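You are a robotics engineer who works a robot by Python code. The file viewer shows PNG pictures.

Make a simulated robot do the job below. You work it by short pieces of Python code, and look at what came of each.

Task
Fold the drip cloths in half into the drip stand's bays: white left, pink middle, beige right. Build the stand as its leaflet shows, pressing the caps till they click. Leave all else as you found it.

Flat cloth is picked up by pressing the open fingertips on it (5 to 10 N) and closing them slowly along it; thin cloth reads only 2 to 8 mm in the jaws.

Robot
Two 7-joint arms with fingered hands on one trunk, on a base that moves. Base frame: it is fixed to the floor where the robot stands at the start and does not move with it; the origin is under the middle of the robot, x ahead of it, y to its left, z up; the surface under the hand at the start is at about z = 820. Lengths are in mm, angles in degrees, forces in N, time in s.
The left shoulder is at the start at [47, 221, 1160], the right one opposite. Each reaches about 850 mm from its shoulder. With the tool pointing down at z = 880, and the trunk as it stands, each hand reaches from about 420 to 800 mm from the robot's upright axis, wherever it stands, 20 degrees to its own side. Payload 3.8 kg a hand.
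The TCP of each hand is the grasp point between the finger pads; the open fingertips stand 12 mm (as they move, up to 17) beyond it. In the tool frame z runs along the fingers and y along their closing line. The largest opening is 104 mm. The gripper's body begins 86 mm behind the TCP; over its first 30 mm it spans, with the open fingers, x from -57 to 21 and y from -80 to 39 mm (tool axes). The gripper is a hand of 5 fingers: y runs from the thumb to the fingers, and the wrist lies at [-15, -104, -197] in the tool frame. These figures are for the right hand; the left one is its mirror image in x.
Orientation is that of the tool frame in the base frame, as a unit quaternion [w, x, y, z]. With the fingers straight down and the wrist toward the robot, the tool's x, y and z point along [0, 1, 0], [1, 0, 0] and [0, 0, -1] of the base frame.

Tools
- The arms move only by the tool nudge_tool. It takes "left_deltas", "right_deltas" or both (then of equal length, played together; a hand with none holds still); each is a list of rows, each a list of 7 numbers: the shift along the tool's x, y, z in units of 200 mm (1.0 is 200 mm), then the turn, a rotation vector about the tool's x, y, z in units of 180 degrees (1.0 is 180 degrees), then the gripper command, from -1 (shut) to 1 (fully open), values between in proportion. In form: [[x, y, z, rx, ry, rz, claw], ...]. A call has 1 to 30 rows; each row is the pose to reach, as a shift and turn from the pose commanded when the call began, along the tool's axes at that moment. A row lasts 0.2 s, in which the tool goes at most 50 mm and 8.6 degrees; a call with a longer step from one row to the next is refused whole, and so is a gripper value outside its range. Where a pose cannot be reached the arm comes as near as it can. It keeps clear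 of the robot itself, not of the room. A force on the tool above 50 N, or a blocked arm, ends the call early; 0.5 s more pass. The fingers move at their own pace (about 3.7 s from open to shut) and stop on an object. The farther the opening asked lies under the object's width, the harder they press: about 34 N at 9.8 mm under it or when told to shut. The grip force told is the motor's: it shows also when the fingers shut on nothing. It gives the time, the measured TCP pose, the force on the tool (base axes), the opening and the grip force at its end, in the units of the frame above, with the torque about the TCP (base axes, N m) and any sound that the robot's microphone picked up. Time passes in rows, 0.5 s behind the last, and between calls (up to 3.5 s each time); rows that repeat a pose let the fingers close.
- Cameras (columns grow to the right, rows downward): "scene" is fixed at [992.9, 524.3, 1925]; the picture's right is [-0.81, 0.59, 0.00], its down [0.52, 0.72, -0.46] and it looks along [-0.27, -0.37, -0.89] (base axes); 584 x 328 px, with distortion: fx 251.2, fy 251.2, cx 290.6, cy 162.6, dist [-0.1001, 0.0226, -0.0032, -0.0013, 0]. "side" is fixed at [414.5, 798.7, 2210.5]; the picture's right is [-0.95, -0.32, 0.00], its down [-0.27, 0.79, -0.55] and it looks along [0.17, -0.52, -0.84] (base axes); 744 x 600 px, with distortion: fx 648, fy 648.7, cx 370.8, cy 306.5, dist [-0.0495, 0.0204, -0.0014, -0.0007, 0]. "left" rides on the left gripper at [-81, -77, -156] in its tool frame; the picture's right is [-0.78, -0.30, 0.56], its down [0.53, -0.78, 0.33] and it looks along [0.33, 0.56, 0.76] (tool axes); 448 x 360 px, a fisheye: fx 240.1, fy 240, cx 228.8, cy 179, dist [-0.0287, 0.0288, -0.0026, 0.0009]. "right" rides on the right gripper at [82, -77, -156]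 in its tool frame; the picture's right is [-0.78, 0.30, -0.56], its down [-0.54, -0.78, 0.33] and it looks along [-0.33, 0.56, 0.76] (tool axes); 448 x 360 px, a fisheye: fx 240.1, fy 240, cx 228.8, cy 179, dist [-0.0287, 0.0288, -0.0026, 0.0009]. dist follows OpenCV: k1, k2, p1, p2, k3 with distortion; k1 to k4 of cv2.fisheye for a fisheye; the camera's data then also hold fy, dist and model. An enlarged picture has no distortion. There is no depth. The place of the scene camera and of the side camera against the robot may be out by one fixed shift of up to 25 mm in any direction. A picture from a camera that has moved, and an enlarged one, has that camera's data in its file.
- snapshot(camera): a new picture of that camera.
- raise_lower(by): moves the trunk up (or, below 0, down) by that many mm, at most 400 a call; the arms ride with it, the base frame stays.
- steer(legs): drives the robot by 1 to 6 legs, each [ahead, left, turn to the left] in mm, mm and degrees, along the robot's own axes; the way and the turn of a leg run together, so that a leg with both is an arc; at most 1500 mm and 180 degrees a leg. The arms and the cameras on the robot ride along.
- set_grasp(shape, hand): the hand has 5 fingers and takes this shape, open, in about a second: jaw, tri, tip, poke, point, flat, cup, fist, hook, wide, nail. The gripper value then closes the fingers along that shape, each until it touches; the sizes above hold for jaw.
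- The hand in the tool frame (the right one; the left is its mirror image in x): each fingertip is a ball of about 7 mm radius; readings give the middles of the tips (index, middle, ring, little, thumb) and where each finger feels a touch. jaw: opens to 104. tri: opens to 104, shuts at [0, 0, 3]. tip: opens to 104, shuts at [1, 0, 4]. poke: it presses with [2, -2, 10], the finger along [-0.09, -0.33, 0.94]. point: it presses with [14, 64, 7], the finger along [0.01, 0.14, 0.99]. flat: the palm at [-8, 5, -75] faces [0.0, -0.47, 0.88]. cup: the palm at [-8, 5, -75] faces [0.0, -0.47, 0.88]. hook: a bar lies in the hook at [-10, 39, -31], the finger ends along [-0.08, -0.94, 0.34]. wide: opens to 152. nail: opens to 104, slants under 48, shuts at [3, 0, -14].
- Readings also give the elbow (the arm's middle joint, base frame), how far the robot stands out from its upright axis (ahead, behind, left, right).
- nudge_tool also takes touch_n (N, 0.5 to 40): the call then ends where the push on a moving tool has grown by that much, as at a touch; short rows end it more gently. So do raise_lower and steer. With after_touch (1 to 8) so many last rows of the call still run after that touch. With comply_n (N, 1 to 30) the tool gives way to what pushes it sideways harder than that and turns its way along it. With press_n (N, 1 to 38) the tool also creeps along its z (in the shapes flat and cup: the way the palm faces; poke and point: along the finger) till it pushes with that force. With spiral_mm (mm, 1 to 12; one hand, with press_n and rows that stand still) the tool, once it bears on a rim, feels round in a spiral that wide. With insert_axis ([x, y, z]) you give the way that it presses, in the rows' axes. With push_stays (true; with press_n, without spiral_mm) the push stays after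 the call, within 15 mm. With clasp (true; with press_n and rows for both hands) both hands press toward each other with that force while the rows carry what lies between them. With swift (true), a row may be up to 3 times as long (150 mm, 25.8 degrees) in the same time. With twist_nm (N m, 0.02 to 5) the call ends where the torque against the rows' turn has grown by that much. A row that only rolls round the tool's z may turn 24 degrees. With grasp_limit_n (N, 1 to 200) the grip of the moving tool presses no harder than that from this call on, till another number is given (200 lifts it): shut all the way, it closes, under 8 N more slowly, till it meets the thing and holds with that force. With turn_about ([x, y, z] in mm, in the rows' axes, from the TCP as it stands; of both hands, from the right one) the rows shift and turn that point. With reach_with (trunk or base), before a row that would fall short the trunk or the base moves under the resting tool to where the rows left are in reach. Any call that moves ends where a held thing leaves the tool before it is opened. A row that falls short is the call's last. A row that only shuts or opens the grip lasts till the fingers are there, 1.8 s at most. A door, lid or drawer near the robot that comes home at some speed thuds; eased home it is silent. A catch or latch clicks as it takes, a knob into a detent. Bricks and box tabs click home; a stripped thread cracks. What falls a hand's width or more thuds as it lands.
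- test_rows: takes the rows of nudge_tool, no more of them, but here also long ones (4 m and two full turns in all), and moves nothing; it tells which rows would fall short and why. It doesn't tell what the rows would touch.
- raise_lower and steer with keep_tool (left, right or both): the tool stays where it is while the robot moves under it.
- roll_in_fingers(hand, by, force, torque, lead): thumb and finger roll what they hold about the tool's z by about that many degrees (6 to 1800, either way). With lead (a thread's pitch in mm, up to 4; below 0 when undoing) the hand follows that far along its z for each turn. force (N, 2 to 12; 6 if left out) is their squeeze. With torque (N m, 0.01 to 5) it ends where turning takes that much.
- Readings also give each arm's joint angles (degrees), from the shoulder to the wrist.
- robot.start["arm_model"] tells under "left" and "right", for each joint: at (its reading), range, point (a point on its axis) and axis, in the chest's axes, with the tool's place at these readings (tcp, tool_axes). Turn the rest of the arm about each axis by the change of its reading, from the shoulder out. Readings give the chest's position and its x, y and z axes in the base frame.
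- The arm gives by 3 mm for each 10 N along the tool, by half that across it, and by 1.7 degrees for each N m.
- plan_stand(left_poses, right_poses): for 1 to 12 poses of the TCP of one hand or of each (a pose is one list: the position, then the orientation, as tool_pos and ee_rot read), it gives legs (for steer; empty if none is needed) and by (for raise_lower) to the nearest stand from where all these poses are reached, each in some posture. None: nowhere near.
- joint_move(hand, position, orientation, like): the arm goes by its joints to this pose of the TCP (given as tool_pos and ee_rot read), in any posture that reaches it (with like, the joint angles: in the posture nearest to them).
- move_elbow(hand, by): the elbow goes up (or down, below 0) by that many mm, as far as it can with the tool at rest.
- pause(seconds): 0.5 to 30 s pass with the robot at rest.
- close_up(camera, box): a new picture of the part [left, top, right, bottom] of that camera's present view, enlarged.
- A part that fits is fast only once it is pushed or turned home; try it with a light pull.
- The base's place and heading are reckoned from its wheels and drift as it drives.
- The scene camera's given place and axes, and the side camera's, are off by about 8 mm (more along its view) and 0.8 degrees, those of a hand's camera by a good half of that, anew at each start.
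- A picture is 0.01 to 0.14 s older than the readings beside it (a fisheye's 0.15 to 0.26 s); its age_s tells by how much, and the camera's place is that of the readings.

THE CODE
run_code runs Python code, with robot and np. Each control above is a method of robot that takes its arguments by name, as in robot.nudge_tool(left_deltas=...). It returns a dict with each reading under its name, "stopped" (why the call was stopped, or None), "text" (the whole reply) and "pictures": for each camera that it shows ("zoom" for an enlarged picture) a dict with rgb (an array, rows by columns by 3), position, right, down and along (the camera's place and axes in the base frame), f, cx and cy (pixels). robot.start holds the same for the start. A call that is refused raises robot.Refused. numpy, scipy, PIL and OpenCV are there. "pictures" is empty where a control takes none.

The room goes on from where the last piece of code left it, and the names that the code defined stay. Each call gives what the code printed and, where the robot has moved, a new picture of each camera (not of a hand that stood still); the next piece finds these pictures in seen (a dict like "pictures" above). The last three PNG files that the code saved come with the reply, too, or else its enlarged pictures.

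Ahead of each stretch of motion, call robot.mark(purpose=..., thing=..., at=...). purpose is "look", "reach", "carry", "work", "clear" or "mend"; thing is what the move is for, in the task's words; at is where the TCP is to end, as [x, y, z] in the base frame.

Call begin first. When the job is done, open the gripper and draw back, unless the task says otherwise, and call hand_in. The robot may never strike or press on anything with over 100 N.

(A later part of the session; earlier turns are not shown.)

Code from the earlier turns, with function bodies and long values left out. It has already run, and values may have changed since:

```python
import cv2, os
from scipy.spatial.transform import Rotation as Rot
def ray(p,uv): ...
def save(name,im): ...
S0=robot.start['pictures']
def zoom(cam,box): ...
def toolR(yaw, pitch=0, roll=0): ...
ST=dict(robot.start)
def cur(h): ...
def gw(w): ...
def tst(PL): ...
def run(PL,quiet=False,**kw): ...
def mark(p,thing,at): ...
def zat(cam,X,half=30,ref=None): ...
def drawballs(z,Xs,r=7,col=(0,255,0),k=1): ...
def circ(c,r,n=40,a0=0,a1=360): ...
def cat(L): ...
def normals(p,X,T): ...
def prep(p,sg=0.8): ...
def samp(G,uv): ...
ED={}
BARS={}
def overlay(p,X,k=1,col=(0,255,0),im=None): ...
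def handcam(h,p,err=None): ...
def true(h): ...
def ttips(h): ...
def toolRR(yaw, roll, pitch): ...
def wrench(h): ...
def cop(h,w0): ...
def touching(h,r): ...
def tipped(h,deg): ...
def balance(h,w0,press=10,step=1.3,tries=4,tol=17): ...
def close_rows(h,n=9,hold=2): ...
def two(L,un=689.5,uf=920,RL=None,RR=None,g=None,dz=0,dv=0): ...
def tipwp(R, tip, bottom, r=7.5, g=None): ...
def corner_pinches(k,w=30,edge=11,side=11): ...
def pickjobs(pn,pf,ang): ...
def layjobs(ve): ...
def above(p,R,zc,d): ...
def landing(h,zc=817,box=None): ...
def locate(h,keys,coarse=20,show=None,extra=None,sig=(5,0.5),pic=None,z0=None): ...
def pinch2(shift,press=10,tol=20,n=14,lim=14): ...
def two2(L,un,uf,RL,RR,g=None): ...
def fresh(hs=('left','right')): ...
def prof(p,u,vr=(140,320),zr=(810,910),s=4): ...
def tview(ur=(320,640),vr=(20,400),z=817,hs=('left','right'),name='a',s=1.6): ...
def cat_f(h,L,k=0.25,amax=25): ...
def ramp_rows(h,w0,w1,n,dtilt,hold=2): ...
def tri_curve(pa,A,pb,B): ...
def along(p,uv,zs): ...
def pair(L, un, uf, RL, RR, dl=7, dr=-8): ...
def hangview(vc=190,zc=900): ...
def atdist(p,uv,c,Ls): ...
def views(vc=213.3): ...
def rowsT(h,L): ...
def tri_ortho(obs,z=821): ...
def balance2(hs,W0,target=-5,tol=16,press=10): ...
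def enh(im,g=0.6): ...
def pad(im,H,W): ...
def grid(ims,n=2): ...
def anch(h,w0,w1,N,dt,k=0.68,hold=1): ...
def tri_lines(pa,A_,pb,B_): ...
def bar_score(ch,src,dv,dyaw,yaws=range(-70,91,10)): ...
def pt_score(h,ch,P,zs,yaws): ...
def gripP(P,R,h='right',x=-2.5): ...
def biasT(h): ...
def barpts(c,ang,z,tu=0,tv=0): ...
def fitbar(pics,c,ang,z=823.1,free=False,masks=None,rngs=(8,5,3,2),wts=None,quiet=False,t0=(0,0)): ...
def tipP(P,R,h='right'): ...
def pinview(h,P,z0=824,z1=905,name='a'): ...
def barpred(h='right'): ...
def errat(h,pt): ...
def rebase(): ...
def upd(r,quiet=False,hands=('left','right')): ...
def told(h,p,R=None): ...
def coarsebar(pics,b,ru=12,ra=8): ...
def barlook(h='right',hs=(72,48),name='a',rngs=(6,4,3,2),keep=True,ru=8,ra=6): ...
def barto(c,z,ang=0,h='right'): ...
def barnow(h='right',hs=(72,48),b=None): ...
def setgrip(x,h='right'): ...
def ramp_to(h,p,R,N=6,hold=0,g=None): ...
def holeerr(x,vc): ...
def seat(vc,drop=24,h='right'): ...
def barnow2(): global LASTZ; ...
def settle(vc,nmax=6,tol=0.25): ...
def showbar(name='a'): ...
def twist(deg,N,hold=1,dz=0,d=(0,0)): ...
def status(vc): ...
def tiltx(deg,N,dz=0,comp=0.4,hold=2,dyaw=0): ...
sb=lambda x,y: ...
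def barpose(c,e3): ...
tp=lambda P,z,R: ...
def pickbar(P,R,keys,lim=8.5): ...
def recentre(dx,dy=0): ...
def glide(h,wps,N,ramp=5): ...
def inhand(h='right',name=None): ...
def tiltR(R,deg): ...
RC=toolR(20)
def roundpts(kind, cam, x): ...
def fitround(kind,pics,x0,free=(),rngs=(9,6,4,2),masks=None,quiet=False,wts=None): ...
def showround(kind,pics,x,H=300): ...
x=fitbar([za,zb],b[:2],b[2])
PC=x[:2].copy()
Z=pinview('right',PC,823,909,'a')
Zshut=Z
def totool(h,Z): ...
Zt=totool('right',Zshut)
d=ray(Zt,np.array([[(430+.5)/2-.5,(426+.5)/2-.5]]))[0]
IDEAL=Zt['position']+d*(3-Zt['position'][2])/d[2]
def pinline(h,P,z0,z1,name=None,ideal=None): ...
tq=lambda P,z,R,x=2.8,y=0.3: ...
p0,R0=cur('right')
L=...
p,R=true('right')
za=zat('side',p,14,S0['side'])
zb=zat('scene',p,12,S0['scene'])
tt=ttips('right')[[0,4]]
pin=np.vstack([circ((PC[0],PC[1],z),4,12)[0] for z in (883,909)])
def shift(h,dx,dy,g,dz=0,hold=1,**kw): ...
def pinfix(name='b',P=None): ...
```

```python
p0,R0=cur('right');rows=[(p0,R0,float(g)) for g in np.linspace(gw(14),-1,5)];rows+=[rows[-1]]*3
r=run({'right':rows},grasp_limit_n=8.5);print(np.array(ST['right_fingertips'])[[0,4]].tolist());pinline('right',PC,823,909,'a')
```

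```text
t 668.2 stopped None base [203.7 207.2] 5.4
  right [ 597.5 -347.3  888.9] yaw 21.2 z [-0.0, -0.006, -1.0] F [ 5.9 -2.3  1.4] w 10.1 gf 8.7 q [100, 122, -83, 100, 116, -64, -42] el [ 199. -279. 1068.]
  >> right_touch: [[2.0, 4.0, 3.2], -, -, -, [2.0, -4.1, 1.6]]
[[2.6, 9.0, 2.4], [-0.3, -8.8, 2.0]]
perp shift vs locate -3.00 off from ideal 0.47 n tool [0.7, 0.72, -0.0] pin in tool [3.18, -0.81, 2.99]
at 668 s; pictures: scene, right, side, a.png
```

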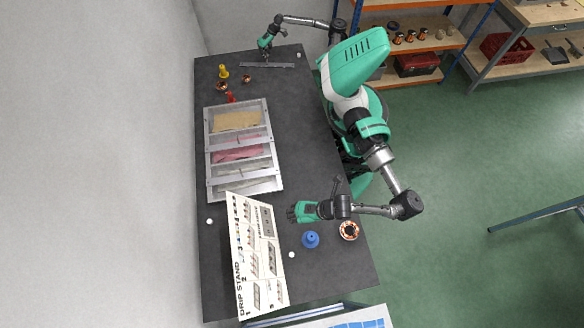

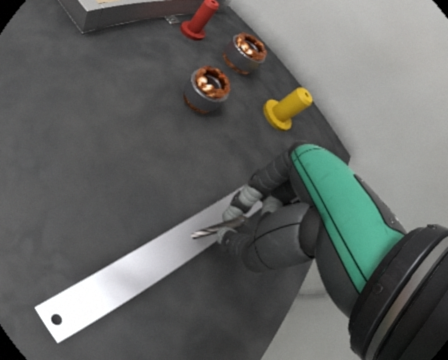

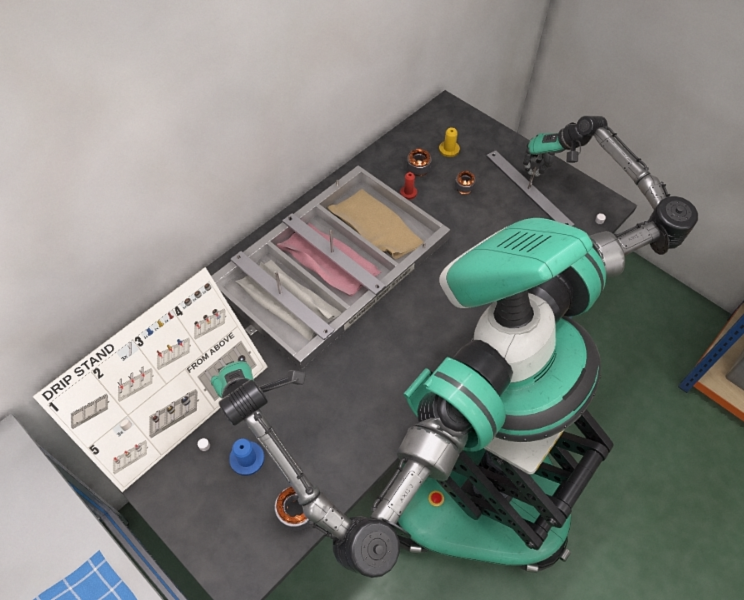

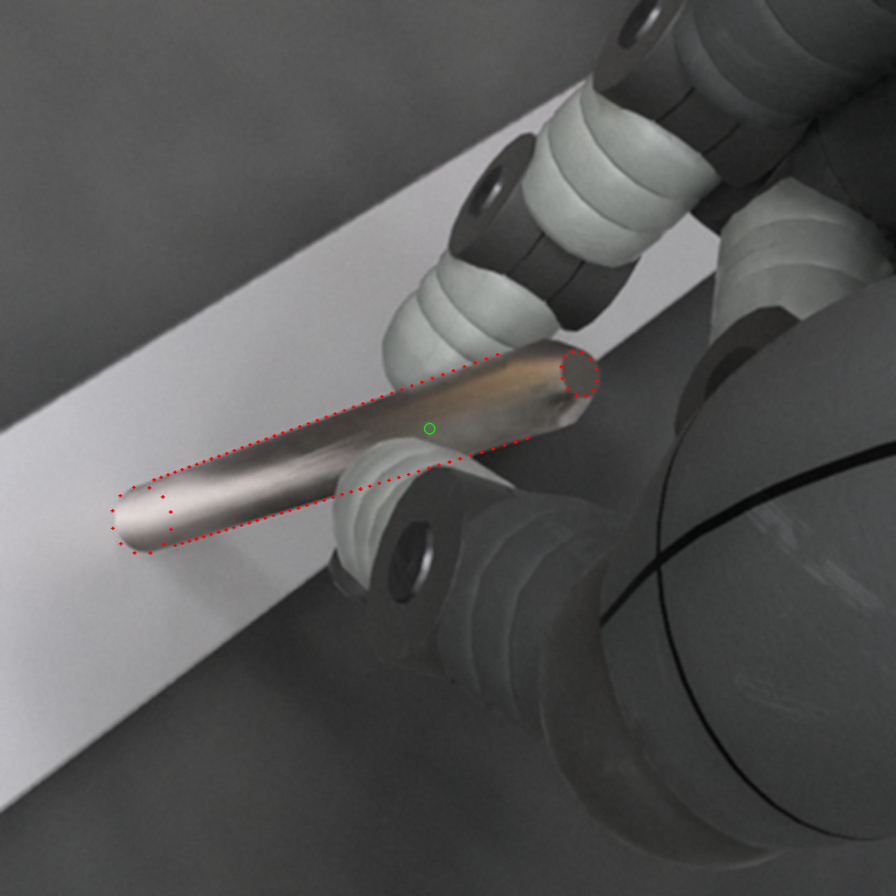

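```python
locate('right',['C','table','tray'],4,z0=-3)
setgrip([PC[0],PC[1],-13.18,823.1,0,0]);p,R=true('right');w0=wrench('right')
mark('carry','third bar to the right dowels',[804,33,930])
def pinpix(h='right',name=None):
    Z=zoom(h,[180,175,280,275]);G=prep(Z,1.0);xs=np.r_[np.linspace(95,160,14),np.linspace(240,265,6)];best=[]
    # pin axis as offset (mm) at the pinch, two-parameter line fit in the zoom
    for a in np.arange(-25,25.1,0.5):
        for b in np.arange(-12,12.1,1):
            yc=212.+a+(xs-215)*(-0.335)+b*(xs-215)/140;hw=21.3+(xs-215)*0.032;sc=0
            for sg in(-1,1):
                uv=np.c_[xs,yc+sg*hw];nn=np.array([0.32,0.95]);sc+=np.minimum(np.sqrt(((samp(G,uv+nn)-samp(G,uv-nn))**2).mean(1)),20).sum()
            best.append((sc,a,b))
    _,a,b=max(best);print('pin line off %.2f mm, slope px %.0f'%(-a*0.95/5.1,b),ST[h+'_touch'][0],ST[h+'_touch'][4],'w',ST[h+'_grip_width'],ST[h+'_gripper_force'])
    if name: save(name,cv2.resize(Z['rgb'],None,fx=2,fy=2))
    return a
pinpix()
r=run(glide('right',[(p+[0,0,12],R,-1.)],5,2),quiet=True);print(r['stopped'],(wrench('right')-w0).round(2));pinpix()
for i in range(2):
    upd(robot.pause(seconds=1.0),True);pinpix(name='a');x=inhand('right');setgrip(x)
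```

```text
right err [-16.2 -18.4  -2.2] [0.13, -0.08, -1.31] pts 123 / 124 med px 0.09 true [ 581.3 -365.8  886.7]
pin line off 0.19 mm, slope px 0 [2.0, 4.0, 3.2] [2.0, -4.1, 1.6] w 10.1 8.7
None [-0.4  0.5 -2.6  0.  -0.   0. ]
pin line off 0.56 mm, slope px -1 [2.5, 3.8, 3.0] [1.8, -3.7, 1.1] w 9.9 8.7
pin line off 0.93 mm, slope px -4 [2.7, 3.4, 2.8] [3.2, -5.2, 1.9] w 9.9 8.2
670.5 pred [580.2, -362.2, -13.2, 834.9, 0.1, 0.1] fit [578.2, -362.1, -6.2, 832.9, -0.7, -1.3] w 9.9 [[2.7, 3.4, 2.8], None, None, None, [3.2, -5.2, 1.9]] [[2.6, 9.0, 2.4], [1.2, -8.7, 2.5]]
pin line off 4.66 mm, slope px -1 [2.7, 3.4, 2.8] [3.2, -5.2, 1.9] w 5.9 8.6
671.5 pred [578.0, -362.3, -6.2, 834.2, -0.8, -1.5] fit [576.7, -361.1, -8.7, 824.8, 0.0, -6.4] w 5.9 [[2.7, 3.4, 2.8], None, None, None, [3.2, -5.2, 1.9]] [[1.6, 4.6, 3.1], [1.3, -4.0, 1.7]]
at 672 s; pictures: scene, right, side, a.png
```

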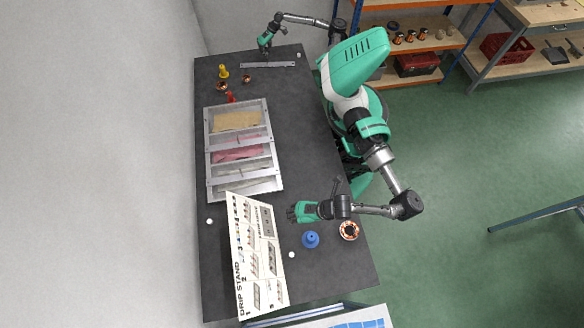

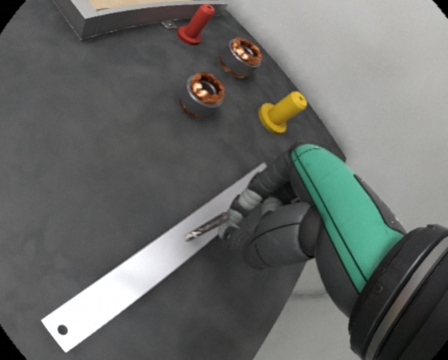

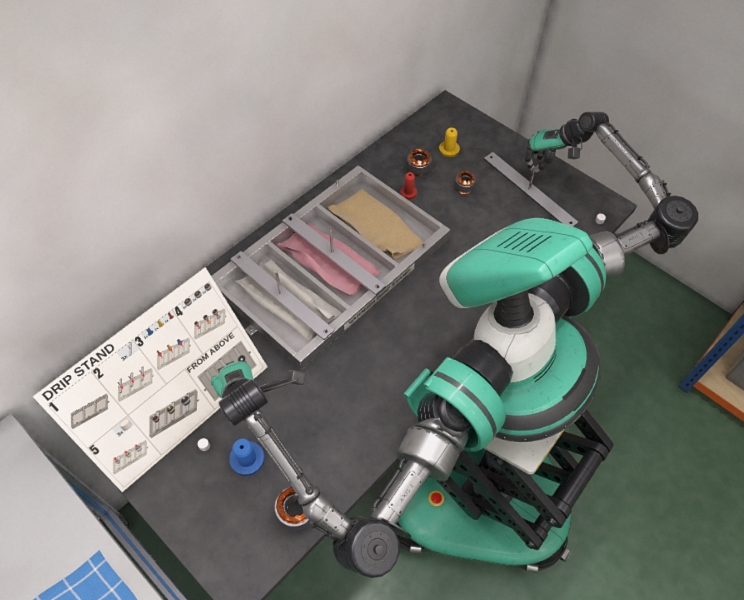

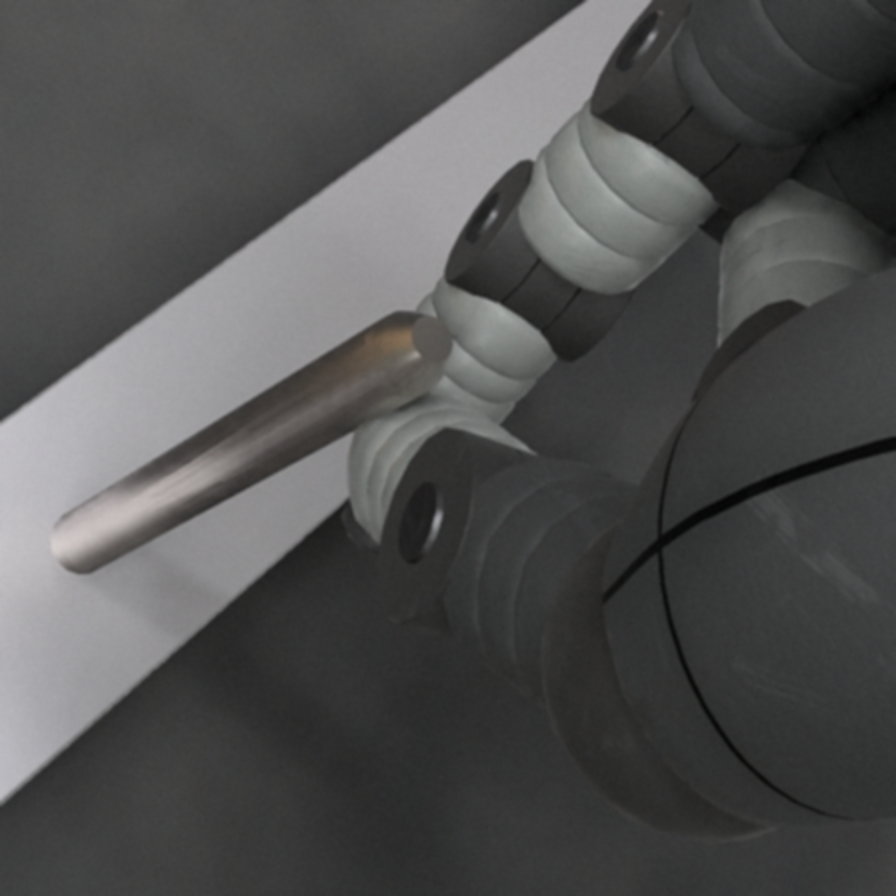

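```python
mark('mend','third bar that slipped out',np.r_[PC,886])
p0,R0=cur('right');Rz=lambda a:Rot.from_euler('z',a,degrees=True).as_matrix()
L=[(p0,R0,gw(g)) for g in(10,16,22,27)]+[(p0+[0,0,-2*k],Rz(33*k/6)@R0,gw(27-k*.7)) for k in range(1,7)];L+=[L[-1]]
r=run({'right':L})
Xc=np.r_[PC,823.1];za=zat('side',Xc,72,S0['side']);zb=zat('scene',Xc,48,S0['scene'])
b=coarsebar([za,zb],np.array([578,-362,-8.7,823.1,0,0]),8,3);x=fitbar([za,zb],b[:2],b[2]);PC=x[:2].copy();BARS['C']=(np.r_[PC,823.1],x[2]);ED['C']=barpts(PC,x[2],823.1)
locate('right',['C','table','tray'],4,z0=-2.5);pinline('right',PC,823,909,'a');pinfix('b',PC)
```

```text
t 675.0 stopped None base [203.7 207.2] 5.4
  right [ 597.6 -347.2  889. ] yaw 54.5 z [0.002, -0.0, -1.0] F [ 4.  -0.8  1.2] w 20.3 gf 0.1 q [102, 110, -83, 84, 126, -85, -76] el [ 254. -294. 1060.]
bar [576.69, -361.97, -8.68, 823.1, -0.0, -0.0] n [140, 145] med 0.13
right err [-15.6 -18.1  -2.2] [-0.08, 0.03, -1.81] pts 312 / 361 med px 0.21 true [ 582.  -365.3  886.8]
perp shift vs locate -0.60 off from ideal 2.16 n tool [0.69, 0.72, -0.0] pin in tool [5.85, -1.01, 2.99]
[[ -0.2  17.1   4.5]
 [ -0.3 -17.    2.9]]
at 675 s; pictures: scene, right, side, a.png, b.png
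```

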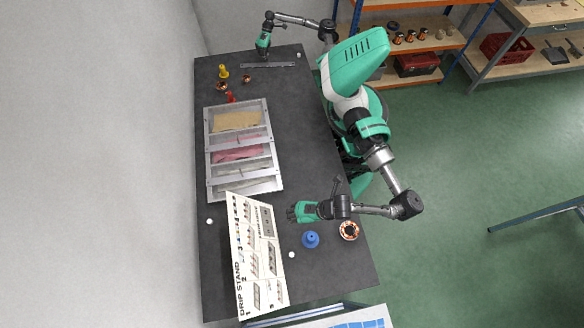

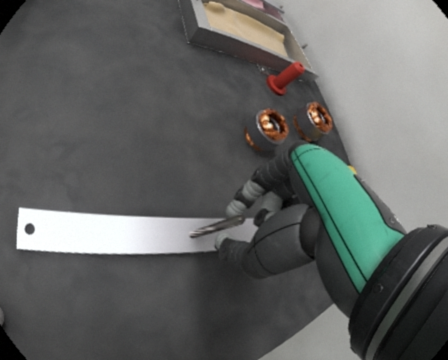

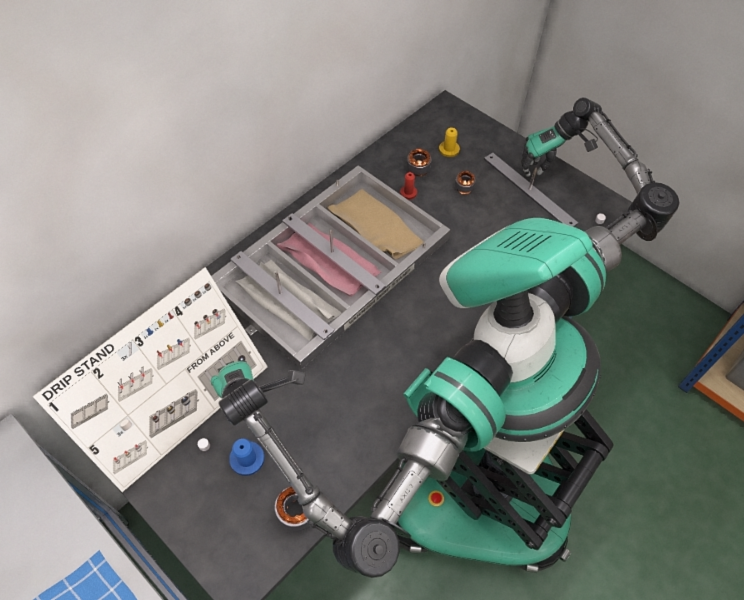

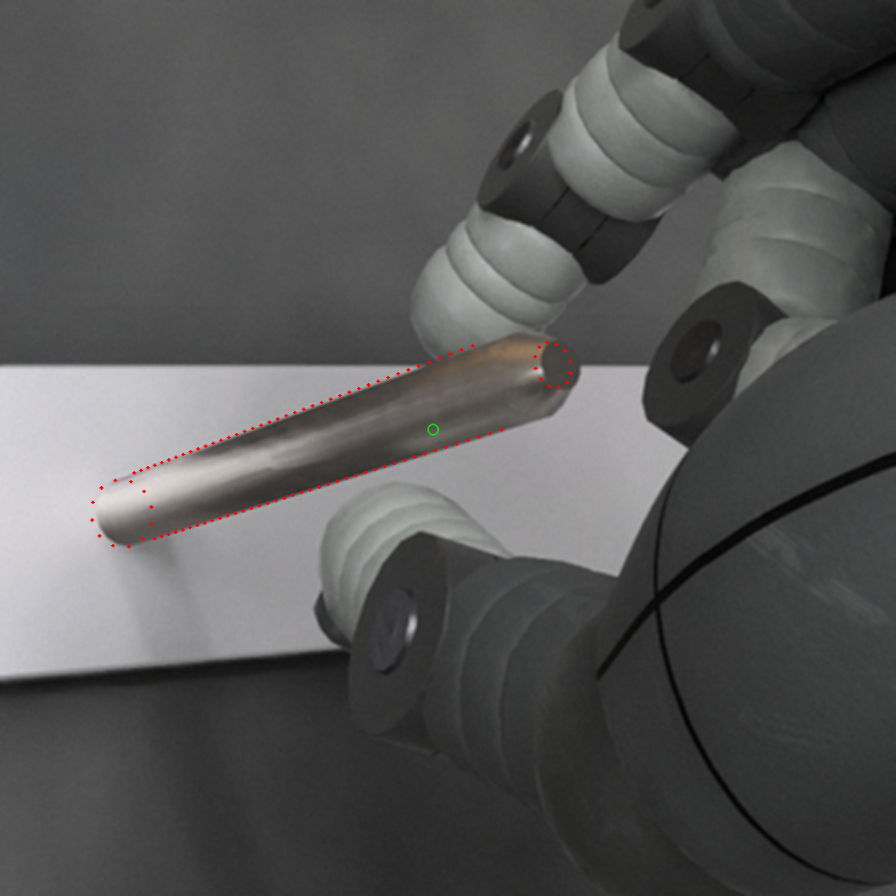

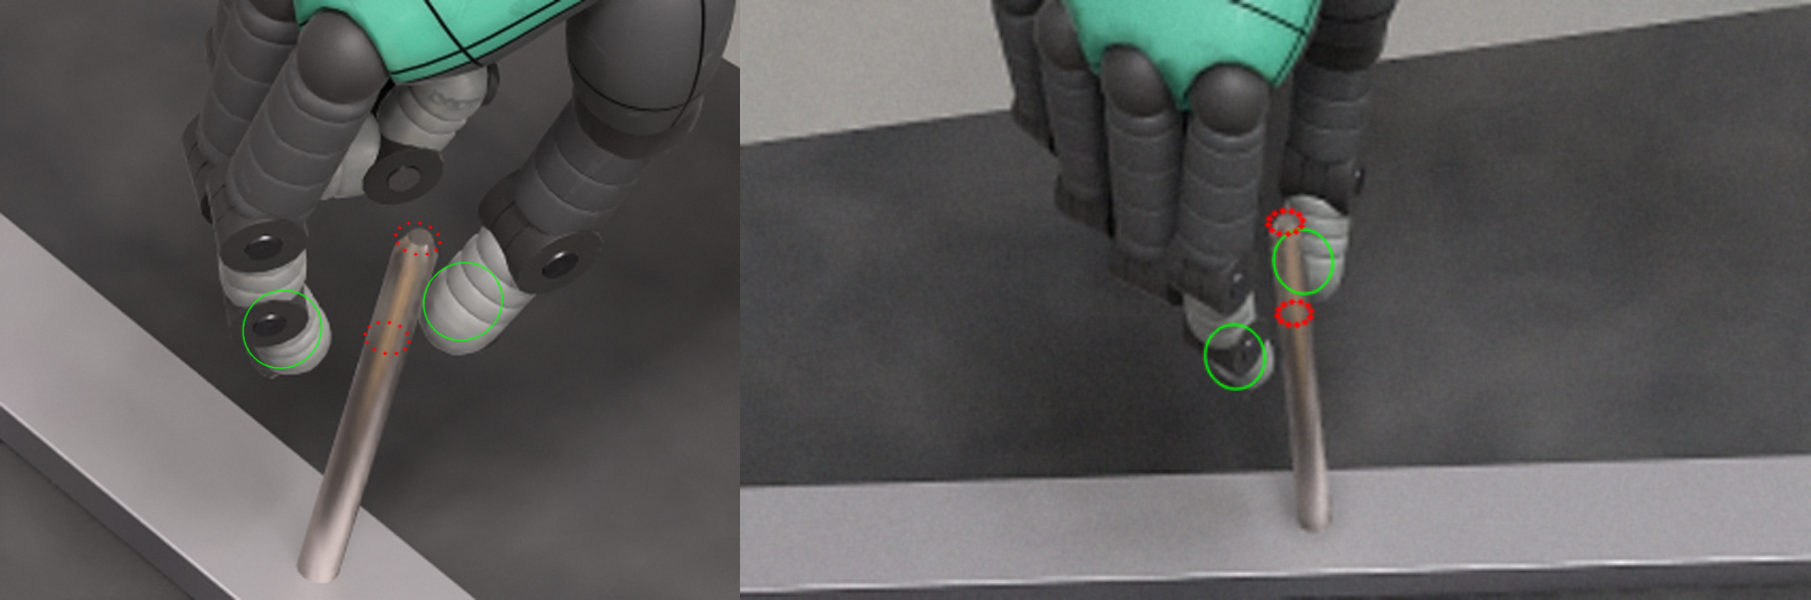

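```python
shift('right',4.8,-0.8,gw(15),hold=3);print(ST['right_grip_width']);pinline('right',PC,823,909,'a');pinfix('b',PC)
```

```text
16.1
perp shift vs locate -0.80 off from ideal -1.17 n tool [0.67, 0.74, -0.0] pin in tool [0.83, -0.83, 3.0]
[[  0.7  13.    3.7]
 [  0.4 -14.9   4.1]]
at 676 s; pictures: scene, right, side, a.png, b.png
```

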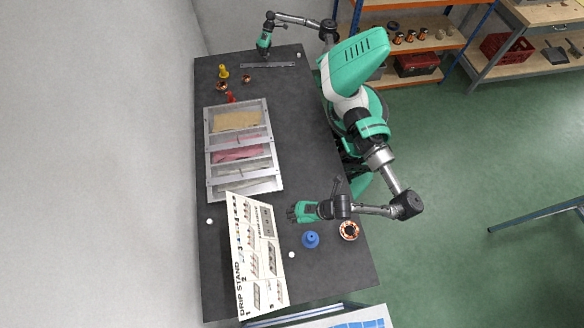

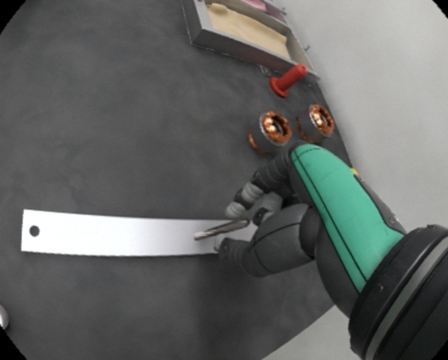

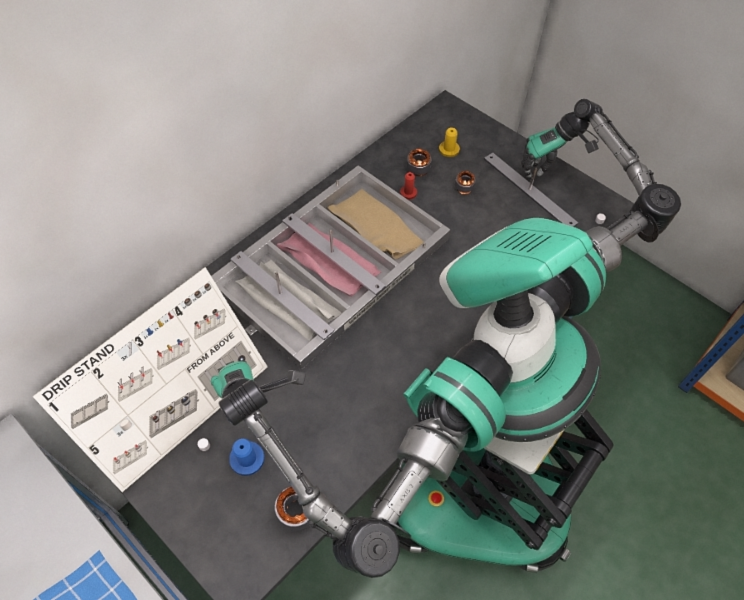

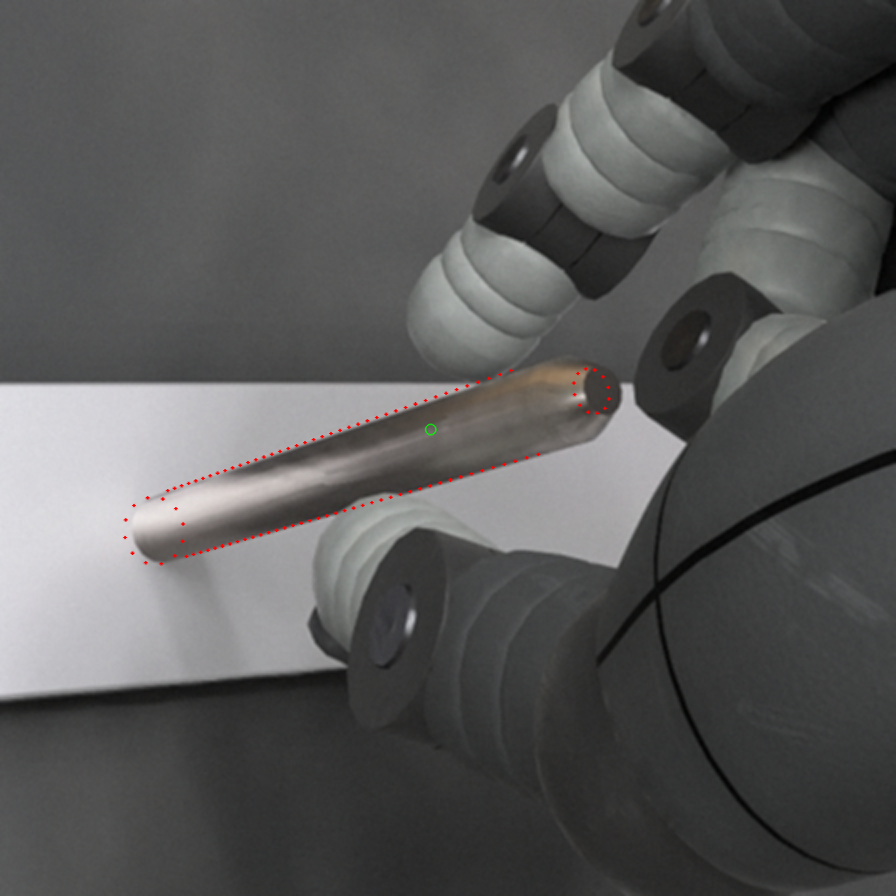

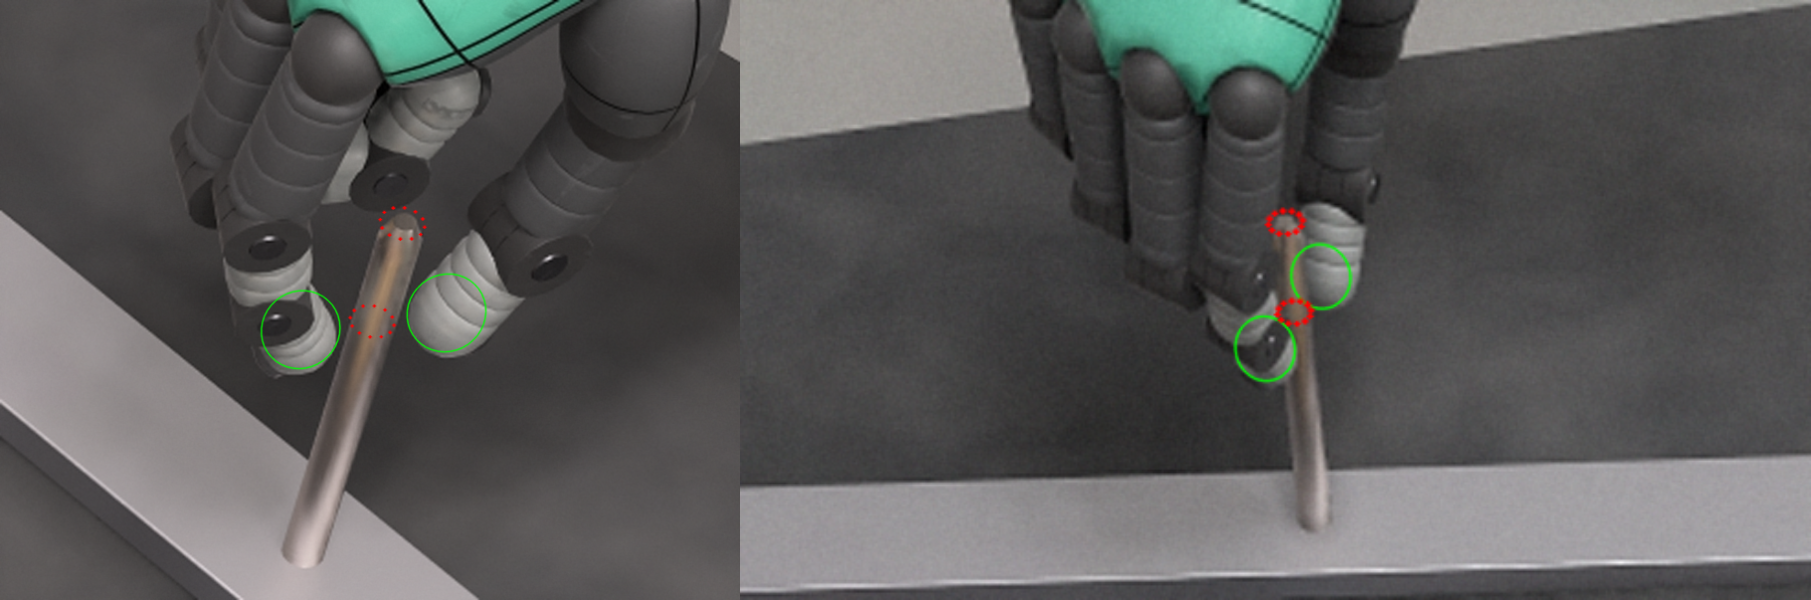

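```python
p0,R0=cur('right');p1=p0+R0[:,0]*-0.6+R0[:,1]*-0.5
rows=[(p1,R0,gw(15))]+[(p1,R0,float(g)) for g in np.linspace(gw(12),-1,5)];rows+=[rows[-1]]*3
r=run({'right':rows},grasp_limit_n=8.5);print(np.array(ST['right_fingertips'])[[0,4]].tolist());pinline('right',PC,823,909,'a');pinpix()
```

```text
t 678.4 stopped None base [203.7 207.2] 5.4
  right [ 593.6 -345.4  888.8] yaw 54.4 z [0.002, -0.0, -1.0] F [ 3.9 -0.4  0.9] w 9.9 gf 8.4 q [102, 111, -83, 85, 126, -85, -76] el [ 250. -294. 1060.]
  >> right_touch: [[-0.5, 3.6, 3.5], -, -, -, [-0.4, -4.1, 2.9]]
[[1.3, 9.3, 2.7], [0.8, -8.7, 2.0]]
perp shift vs locate -0.90 off from ideal -0.45 n tool [0.67, 0.74, -0.0] pin in tool [1.36, -0.34, 3.0]
pin line off -1.12 mm, slope px 3 [-0.5, 3.6, 3.5] [-0.4, -4.1, 2.9] w 9.9 8.4
at 678 s; pictures: scene, right, side, a.png
```

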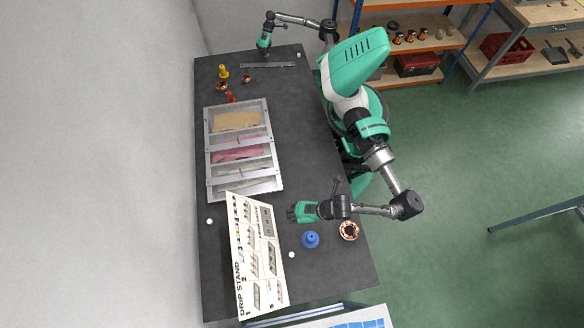

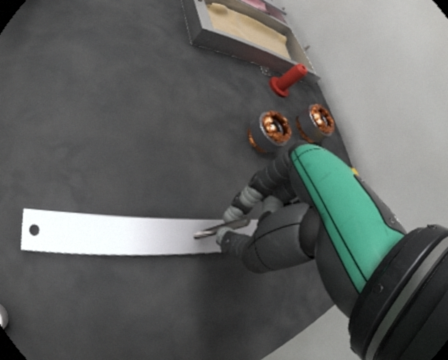

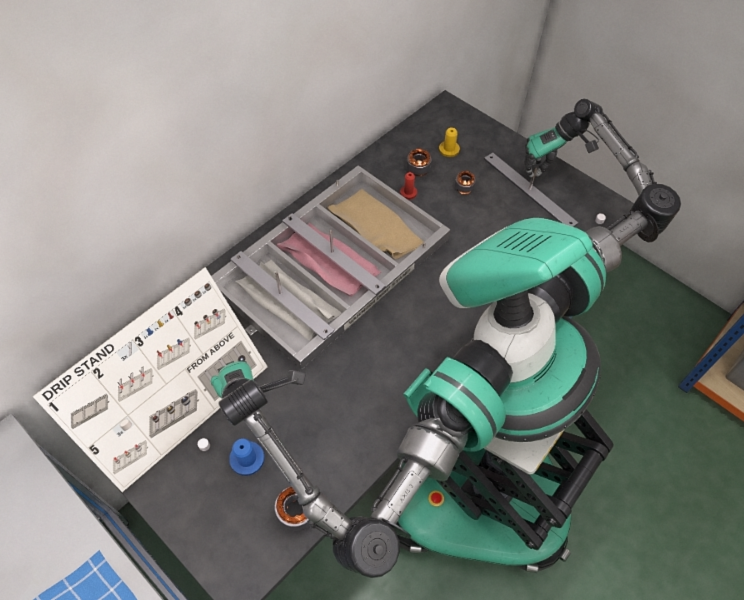

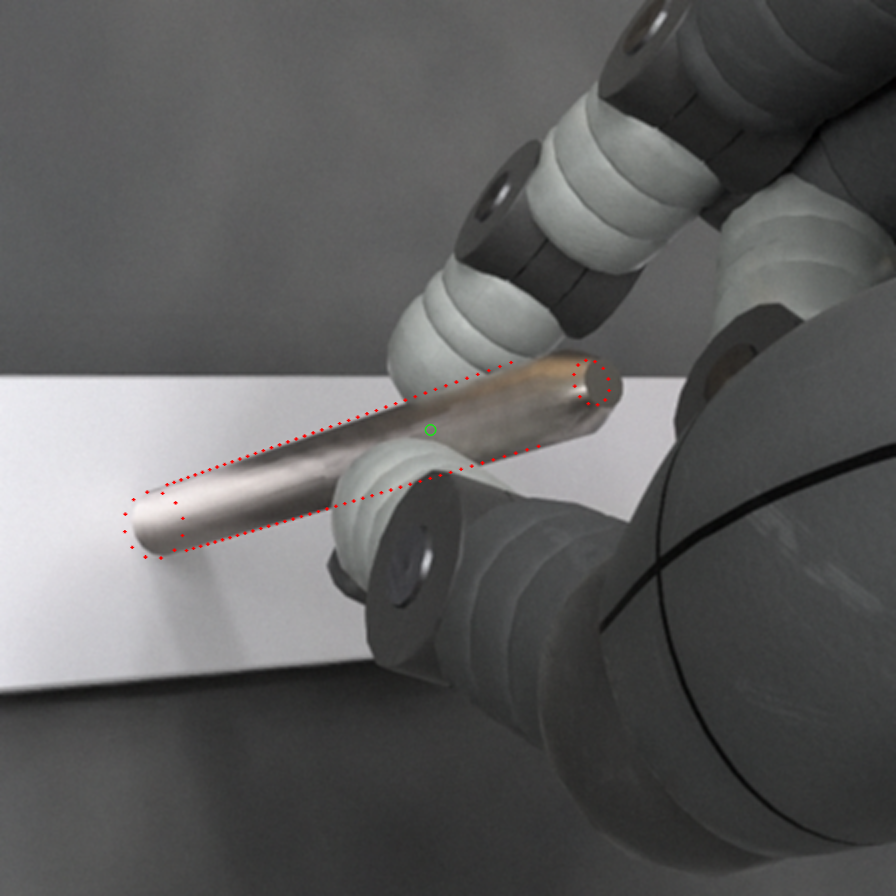

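```python
setgrip([PC[0],PC[1],-8.68,823.1,0,0]);p,R=true('right');w0=wrench('right')
mark('carry','third bar to the right dowels',[804,33,930])
r=run(glide('right',[(p+[0,0,9],R,-1.)],5,2),quiet=True);print(r['stopped'],(wrench('right')-w0).round(2));a0=pinpix()
for i in range(5):
    rr=robot.pause(seconds=0.7);upd(rr,True);a=pinpix(name='a');x=inhand('right');setgrip(x)
    if abs(a-a0)>4: break
```

```text
None [-0.5 -0.9 -3.1  0.  -0.  -0. ]
pin line off -1.21 mm, slope px 3 [-0.2, 4.6, 3.4] [-0.4, -3.8, 2.4] w 9.7 8.8
pin line off -1.21 mm, slope px 4 [-0.9, 3.4, 3.1] [0.0, -4.2, 1.7] w 9.7 8.8
680.4 pred [577.0, -362.4, -8.7, 832.2, 0.0, 0.0] fit [576.9, -363.0, -10.5, 832.1, 1.4, -1.3] w 9.7 [[-0.9, 3.4, 3.1], None, None, None, [0.0, -4.2, 1.7]] [[1.3, 9.3, 2.7], [0.8, -8.7, 2.0]]
pin line off -1.12 mm, slope px 2 [0.2, 3.5, 3.7] [0.7, -3.6, 2.2] w 9.7 8.6
681.1 pred [576.8, -363.0, -10.5, 832.1, 1.4, -1.3] fit [576.8, -363.2, -10.2, 831.8, 1.1, -1.4] w 9.7 [[0.2, 3.5, 3.7], None, None, None, [0.7, -3.6, 2.2]] [[1.3, 9.3, 2.7], [0.8, -8.7, 2.0]]
pin line off -1.30 mm, slope px 1 [-0.4, 3.7, 3.5] [0.5, -3.2, 2.1] w 9.7 8.2
681.8 pred [576.8, -363.2, -10.2, 831.8, 1.1, -1.4] fit [577.0, -363.5, -9.8, 831.6, 0.8, -1.4] w 9.7 [[-0.4, 3.7, 3.5], None, None, None, [0.5, -3.2, 2.1]] [[1.3, 9.3, 2.7], [0.8, -8.7, 2.0]]
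pin line off -1.21 mm, slope px 0 [-0.2, 3.9, 3.5] [-0.6, -3.9, 1.7] w 9.7 8.6
682.5 pred [577.0, -363.5, -9.8, 831.6, 0.8, -1.4] fit [577.4, -363.7, -9.8, 831.5, 0.8, -1.4] w 9.7 [[-0.2, 3.9, 3.5], None, None, None, [-0.6, -3.9, 1.7]] [[1.3, 9.3, 2.7], [0.8, -8.7, 2.0]]
pin line off -1.21 mm, slope px 0 [-0.2, 4.5, 3.1] [-0.4, -3.6, 2.0] w 9.7 8.4
683.2 pred [577.4, -363.7, -9.8, 831.5, 0.8, -1.4] fit [577.5, -363.7, -10.1, 831.5, 0.8, -1.3] w 9.7 [[-0.2, 4.5, 3.1], None, None, None, [-0.4, -3.6, 2.0]] [[1.3, 9.3, 2.7], [0.8, -8.7, 2.0]]
at 683 s; pictures: scene, right, side, a.png
```

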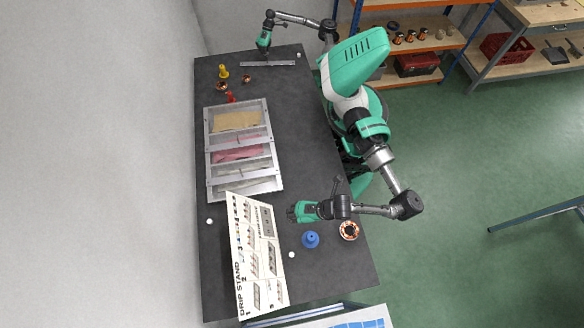

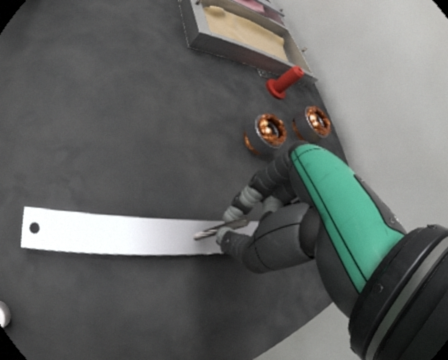

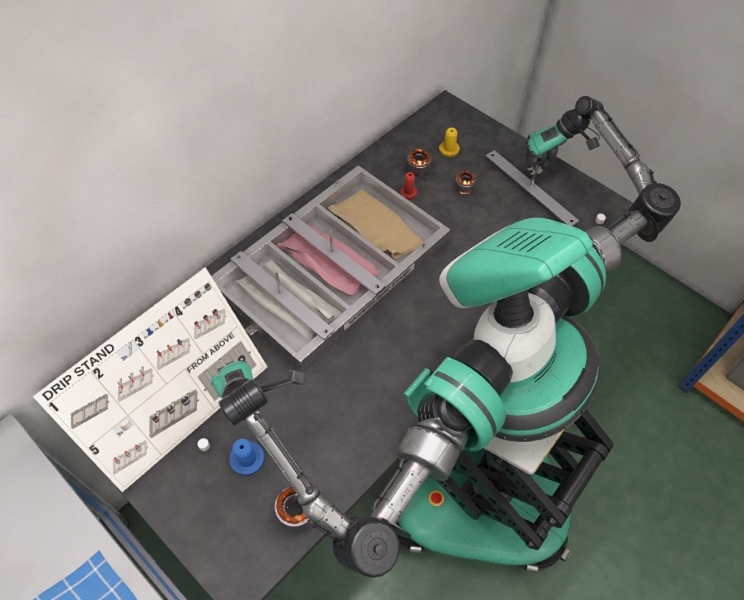

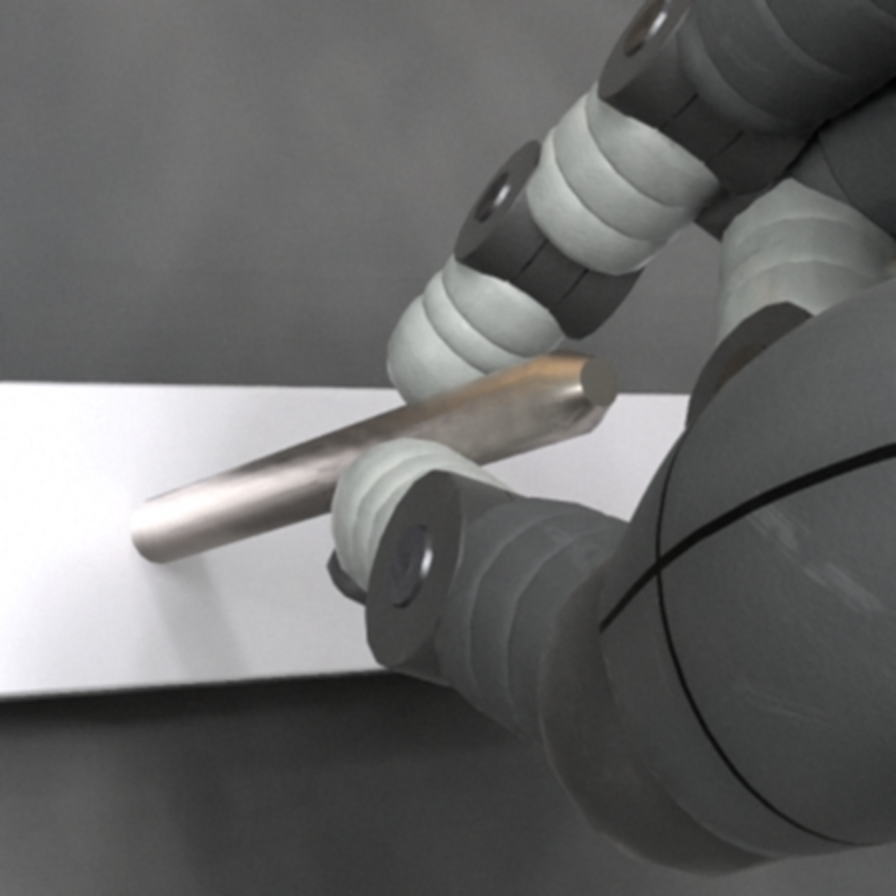

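```python
Rf=toolR(63)
W=[(np.array([579,-335,935.]),toolR(54),-1.),(np.array([583,-285,956.]),toolR(56),-1.),(np.array([590,-200,959.]),toolR(60),-1.),(np.array([598,-100,959.]),toolR(64),-1.),(np.array([628,-33,959.]),toolR(65),-1.),(np.array([705,12,959.]),toolR(64),-1.),(np.array([804,33,958.]),Rf,-1.)]
PL=glide('right',W,54,8)
if tst(PL):
    L=PL['right'];r=run({'right':L[:27]},quiet=True)
    if not r['stopped']: r=run({'right':L[27:]+[L[-1]]})
    print(r['stopped'],ST['right_grip_width']);pinpix()
    if not r['stopped']:
        locate('right',['tray'],8,z0=-3)
        b=barpred();Xc=b[[0,1,3]];za=zat('side',Xc,72,S0['side']);zb=zat('scene',Xc,48,S0['scene']);b=coarsebar([za,zb],b,8,8);setgrip(b);x=status(33);showbar('a')
```

```text
test 54 rows: every row is in reach
t 694.8 stopped None base [203.7 207.2] 5.4
  right [807.   58.  961.1] yaw 65.0 z [0.008, -0.004, -1.0] F [ 3.3 -0.7 -2.2] w 8.7 gf 9.1 q [105, 56, -73, 89, 106, -74, -27] el [ 510. -213. 1062.]
  >> right_touch: [[0.6, 4.6, 2.9], -, -, -, [0.9, -1.8, 1.4]]
None 8.7
pin line off -1.02 mm, slope px -1 [0.6, 4.6, 2.9] [0.9, -1.8, 1.4] w 8.7 9.1
right err [ -5.7 -22.7  -2.3] [0.25, 0.07, -1.26] pts 556 / 611 med px 0.22 true [801.3  35.3 958.8]
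694.8 [800.03, 33.63, 4.08, 894.06, 1.04, -2.25] [[-3.6, -10.8], [-4.4, 12.0]] F [3.3, -0.7, -2.2] w 8.7 handyaw 63.7 [[1.4, 10.0, 3.2], [2.1, -7.9, 2.4]]
at 695 s; pictures: scene, right, side, a.png
```

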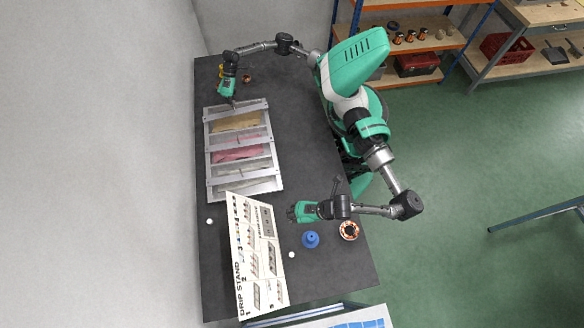

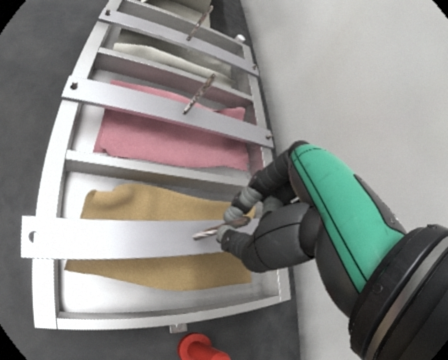

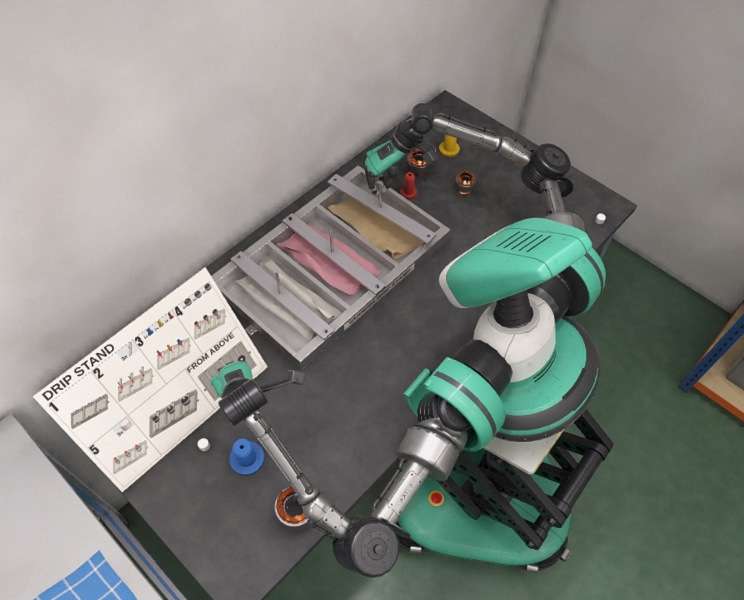

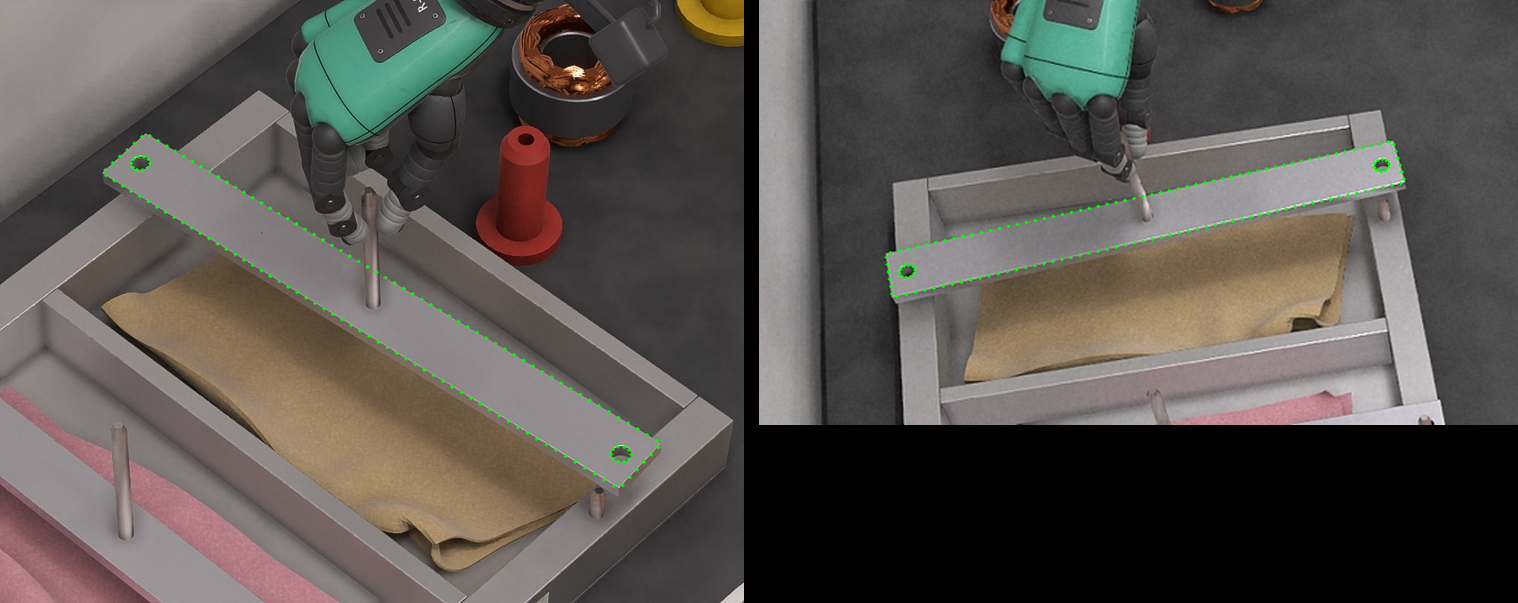

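```python
twist(-4.0,7,hold=2,dz=-5,d=(3.8,-0.6));x=status(33)
upd(robot.pause(seconds=0.5),True);x=status(33)
```

```text
696.7 [803.94, 34.37, 0.55, 889.07, 0.66, -0.94] [[-0.1, -0.2], [-0.1, 2.9]] F [3.3, -1.0, -2.0] w 8.7 handyaw 59.7 [[0.9, 9.0, 3.1], [1.0, -9.0, 1.4]]
697.2 [802.81, 34.69, 0.86, 889.52, 1.59, -0.9] [[-1.2, -0.7], [-1.2, 4.1]] F [3.5, -1.0, -1.9] w 8.7 handyaw 59.7 [[0.9, 9.0, 3.1], [1.0, -9.0, 1.4]]
at 697 s; pictures: scene, right, side, 1546_zoom.png, 1548_zoom.png, 1549_zoom.png
```

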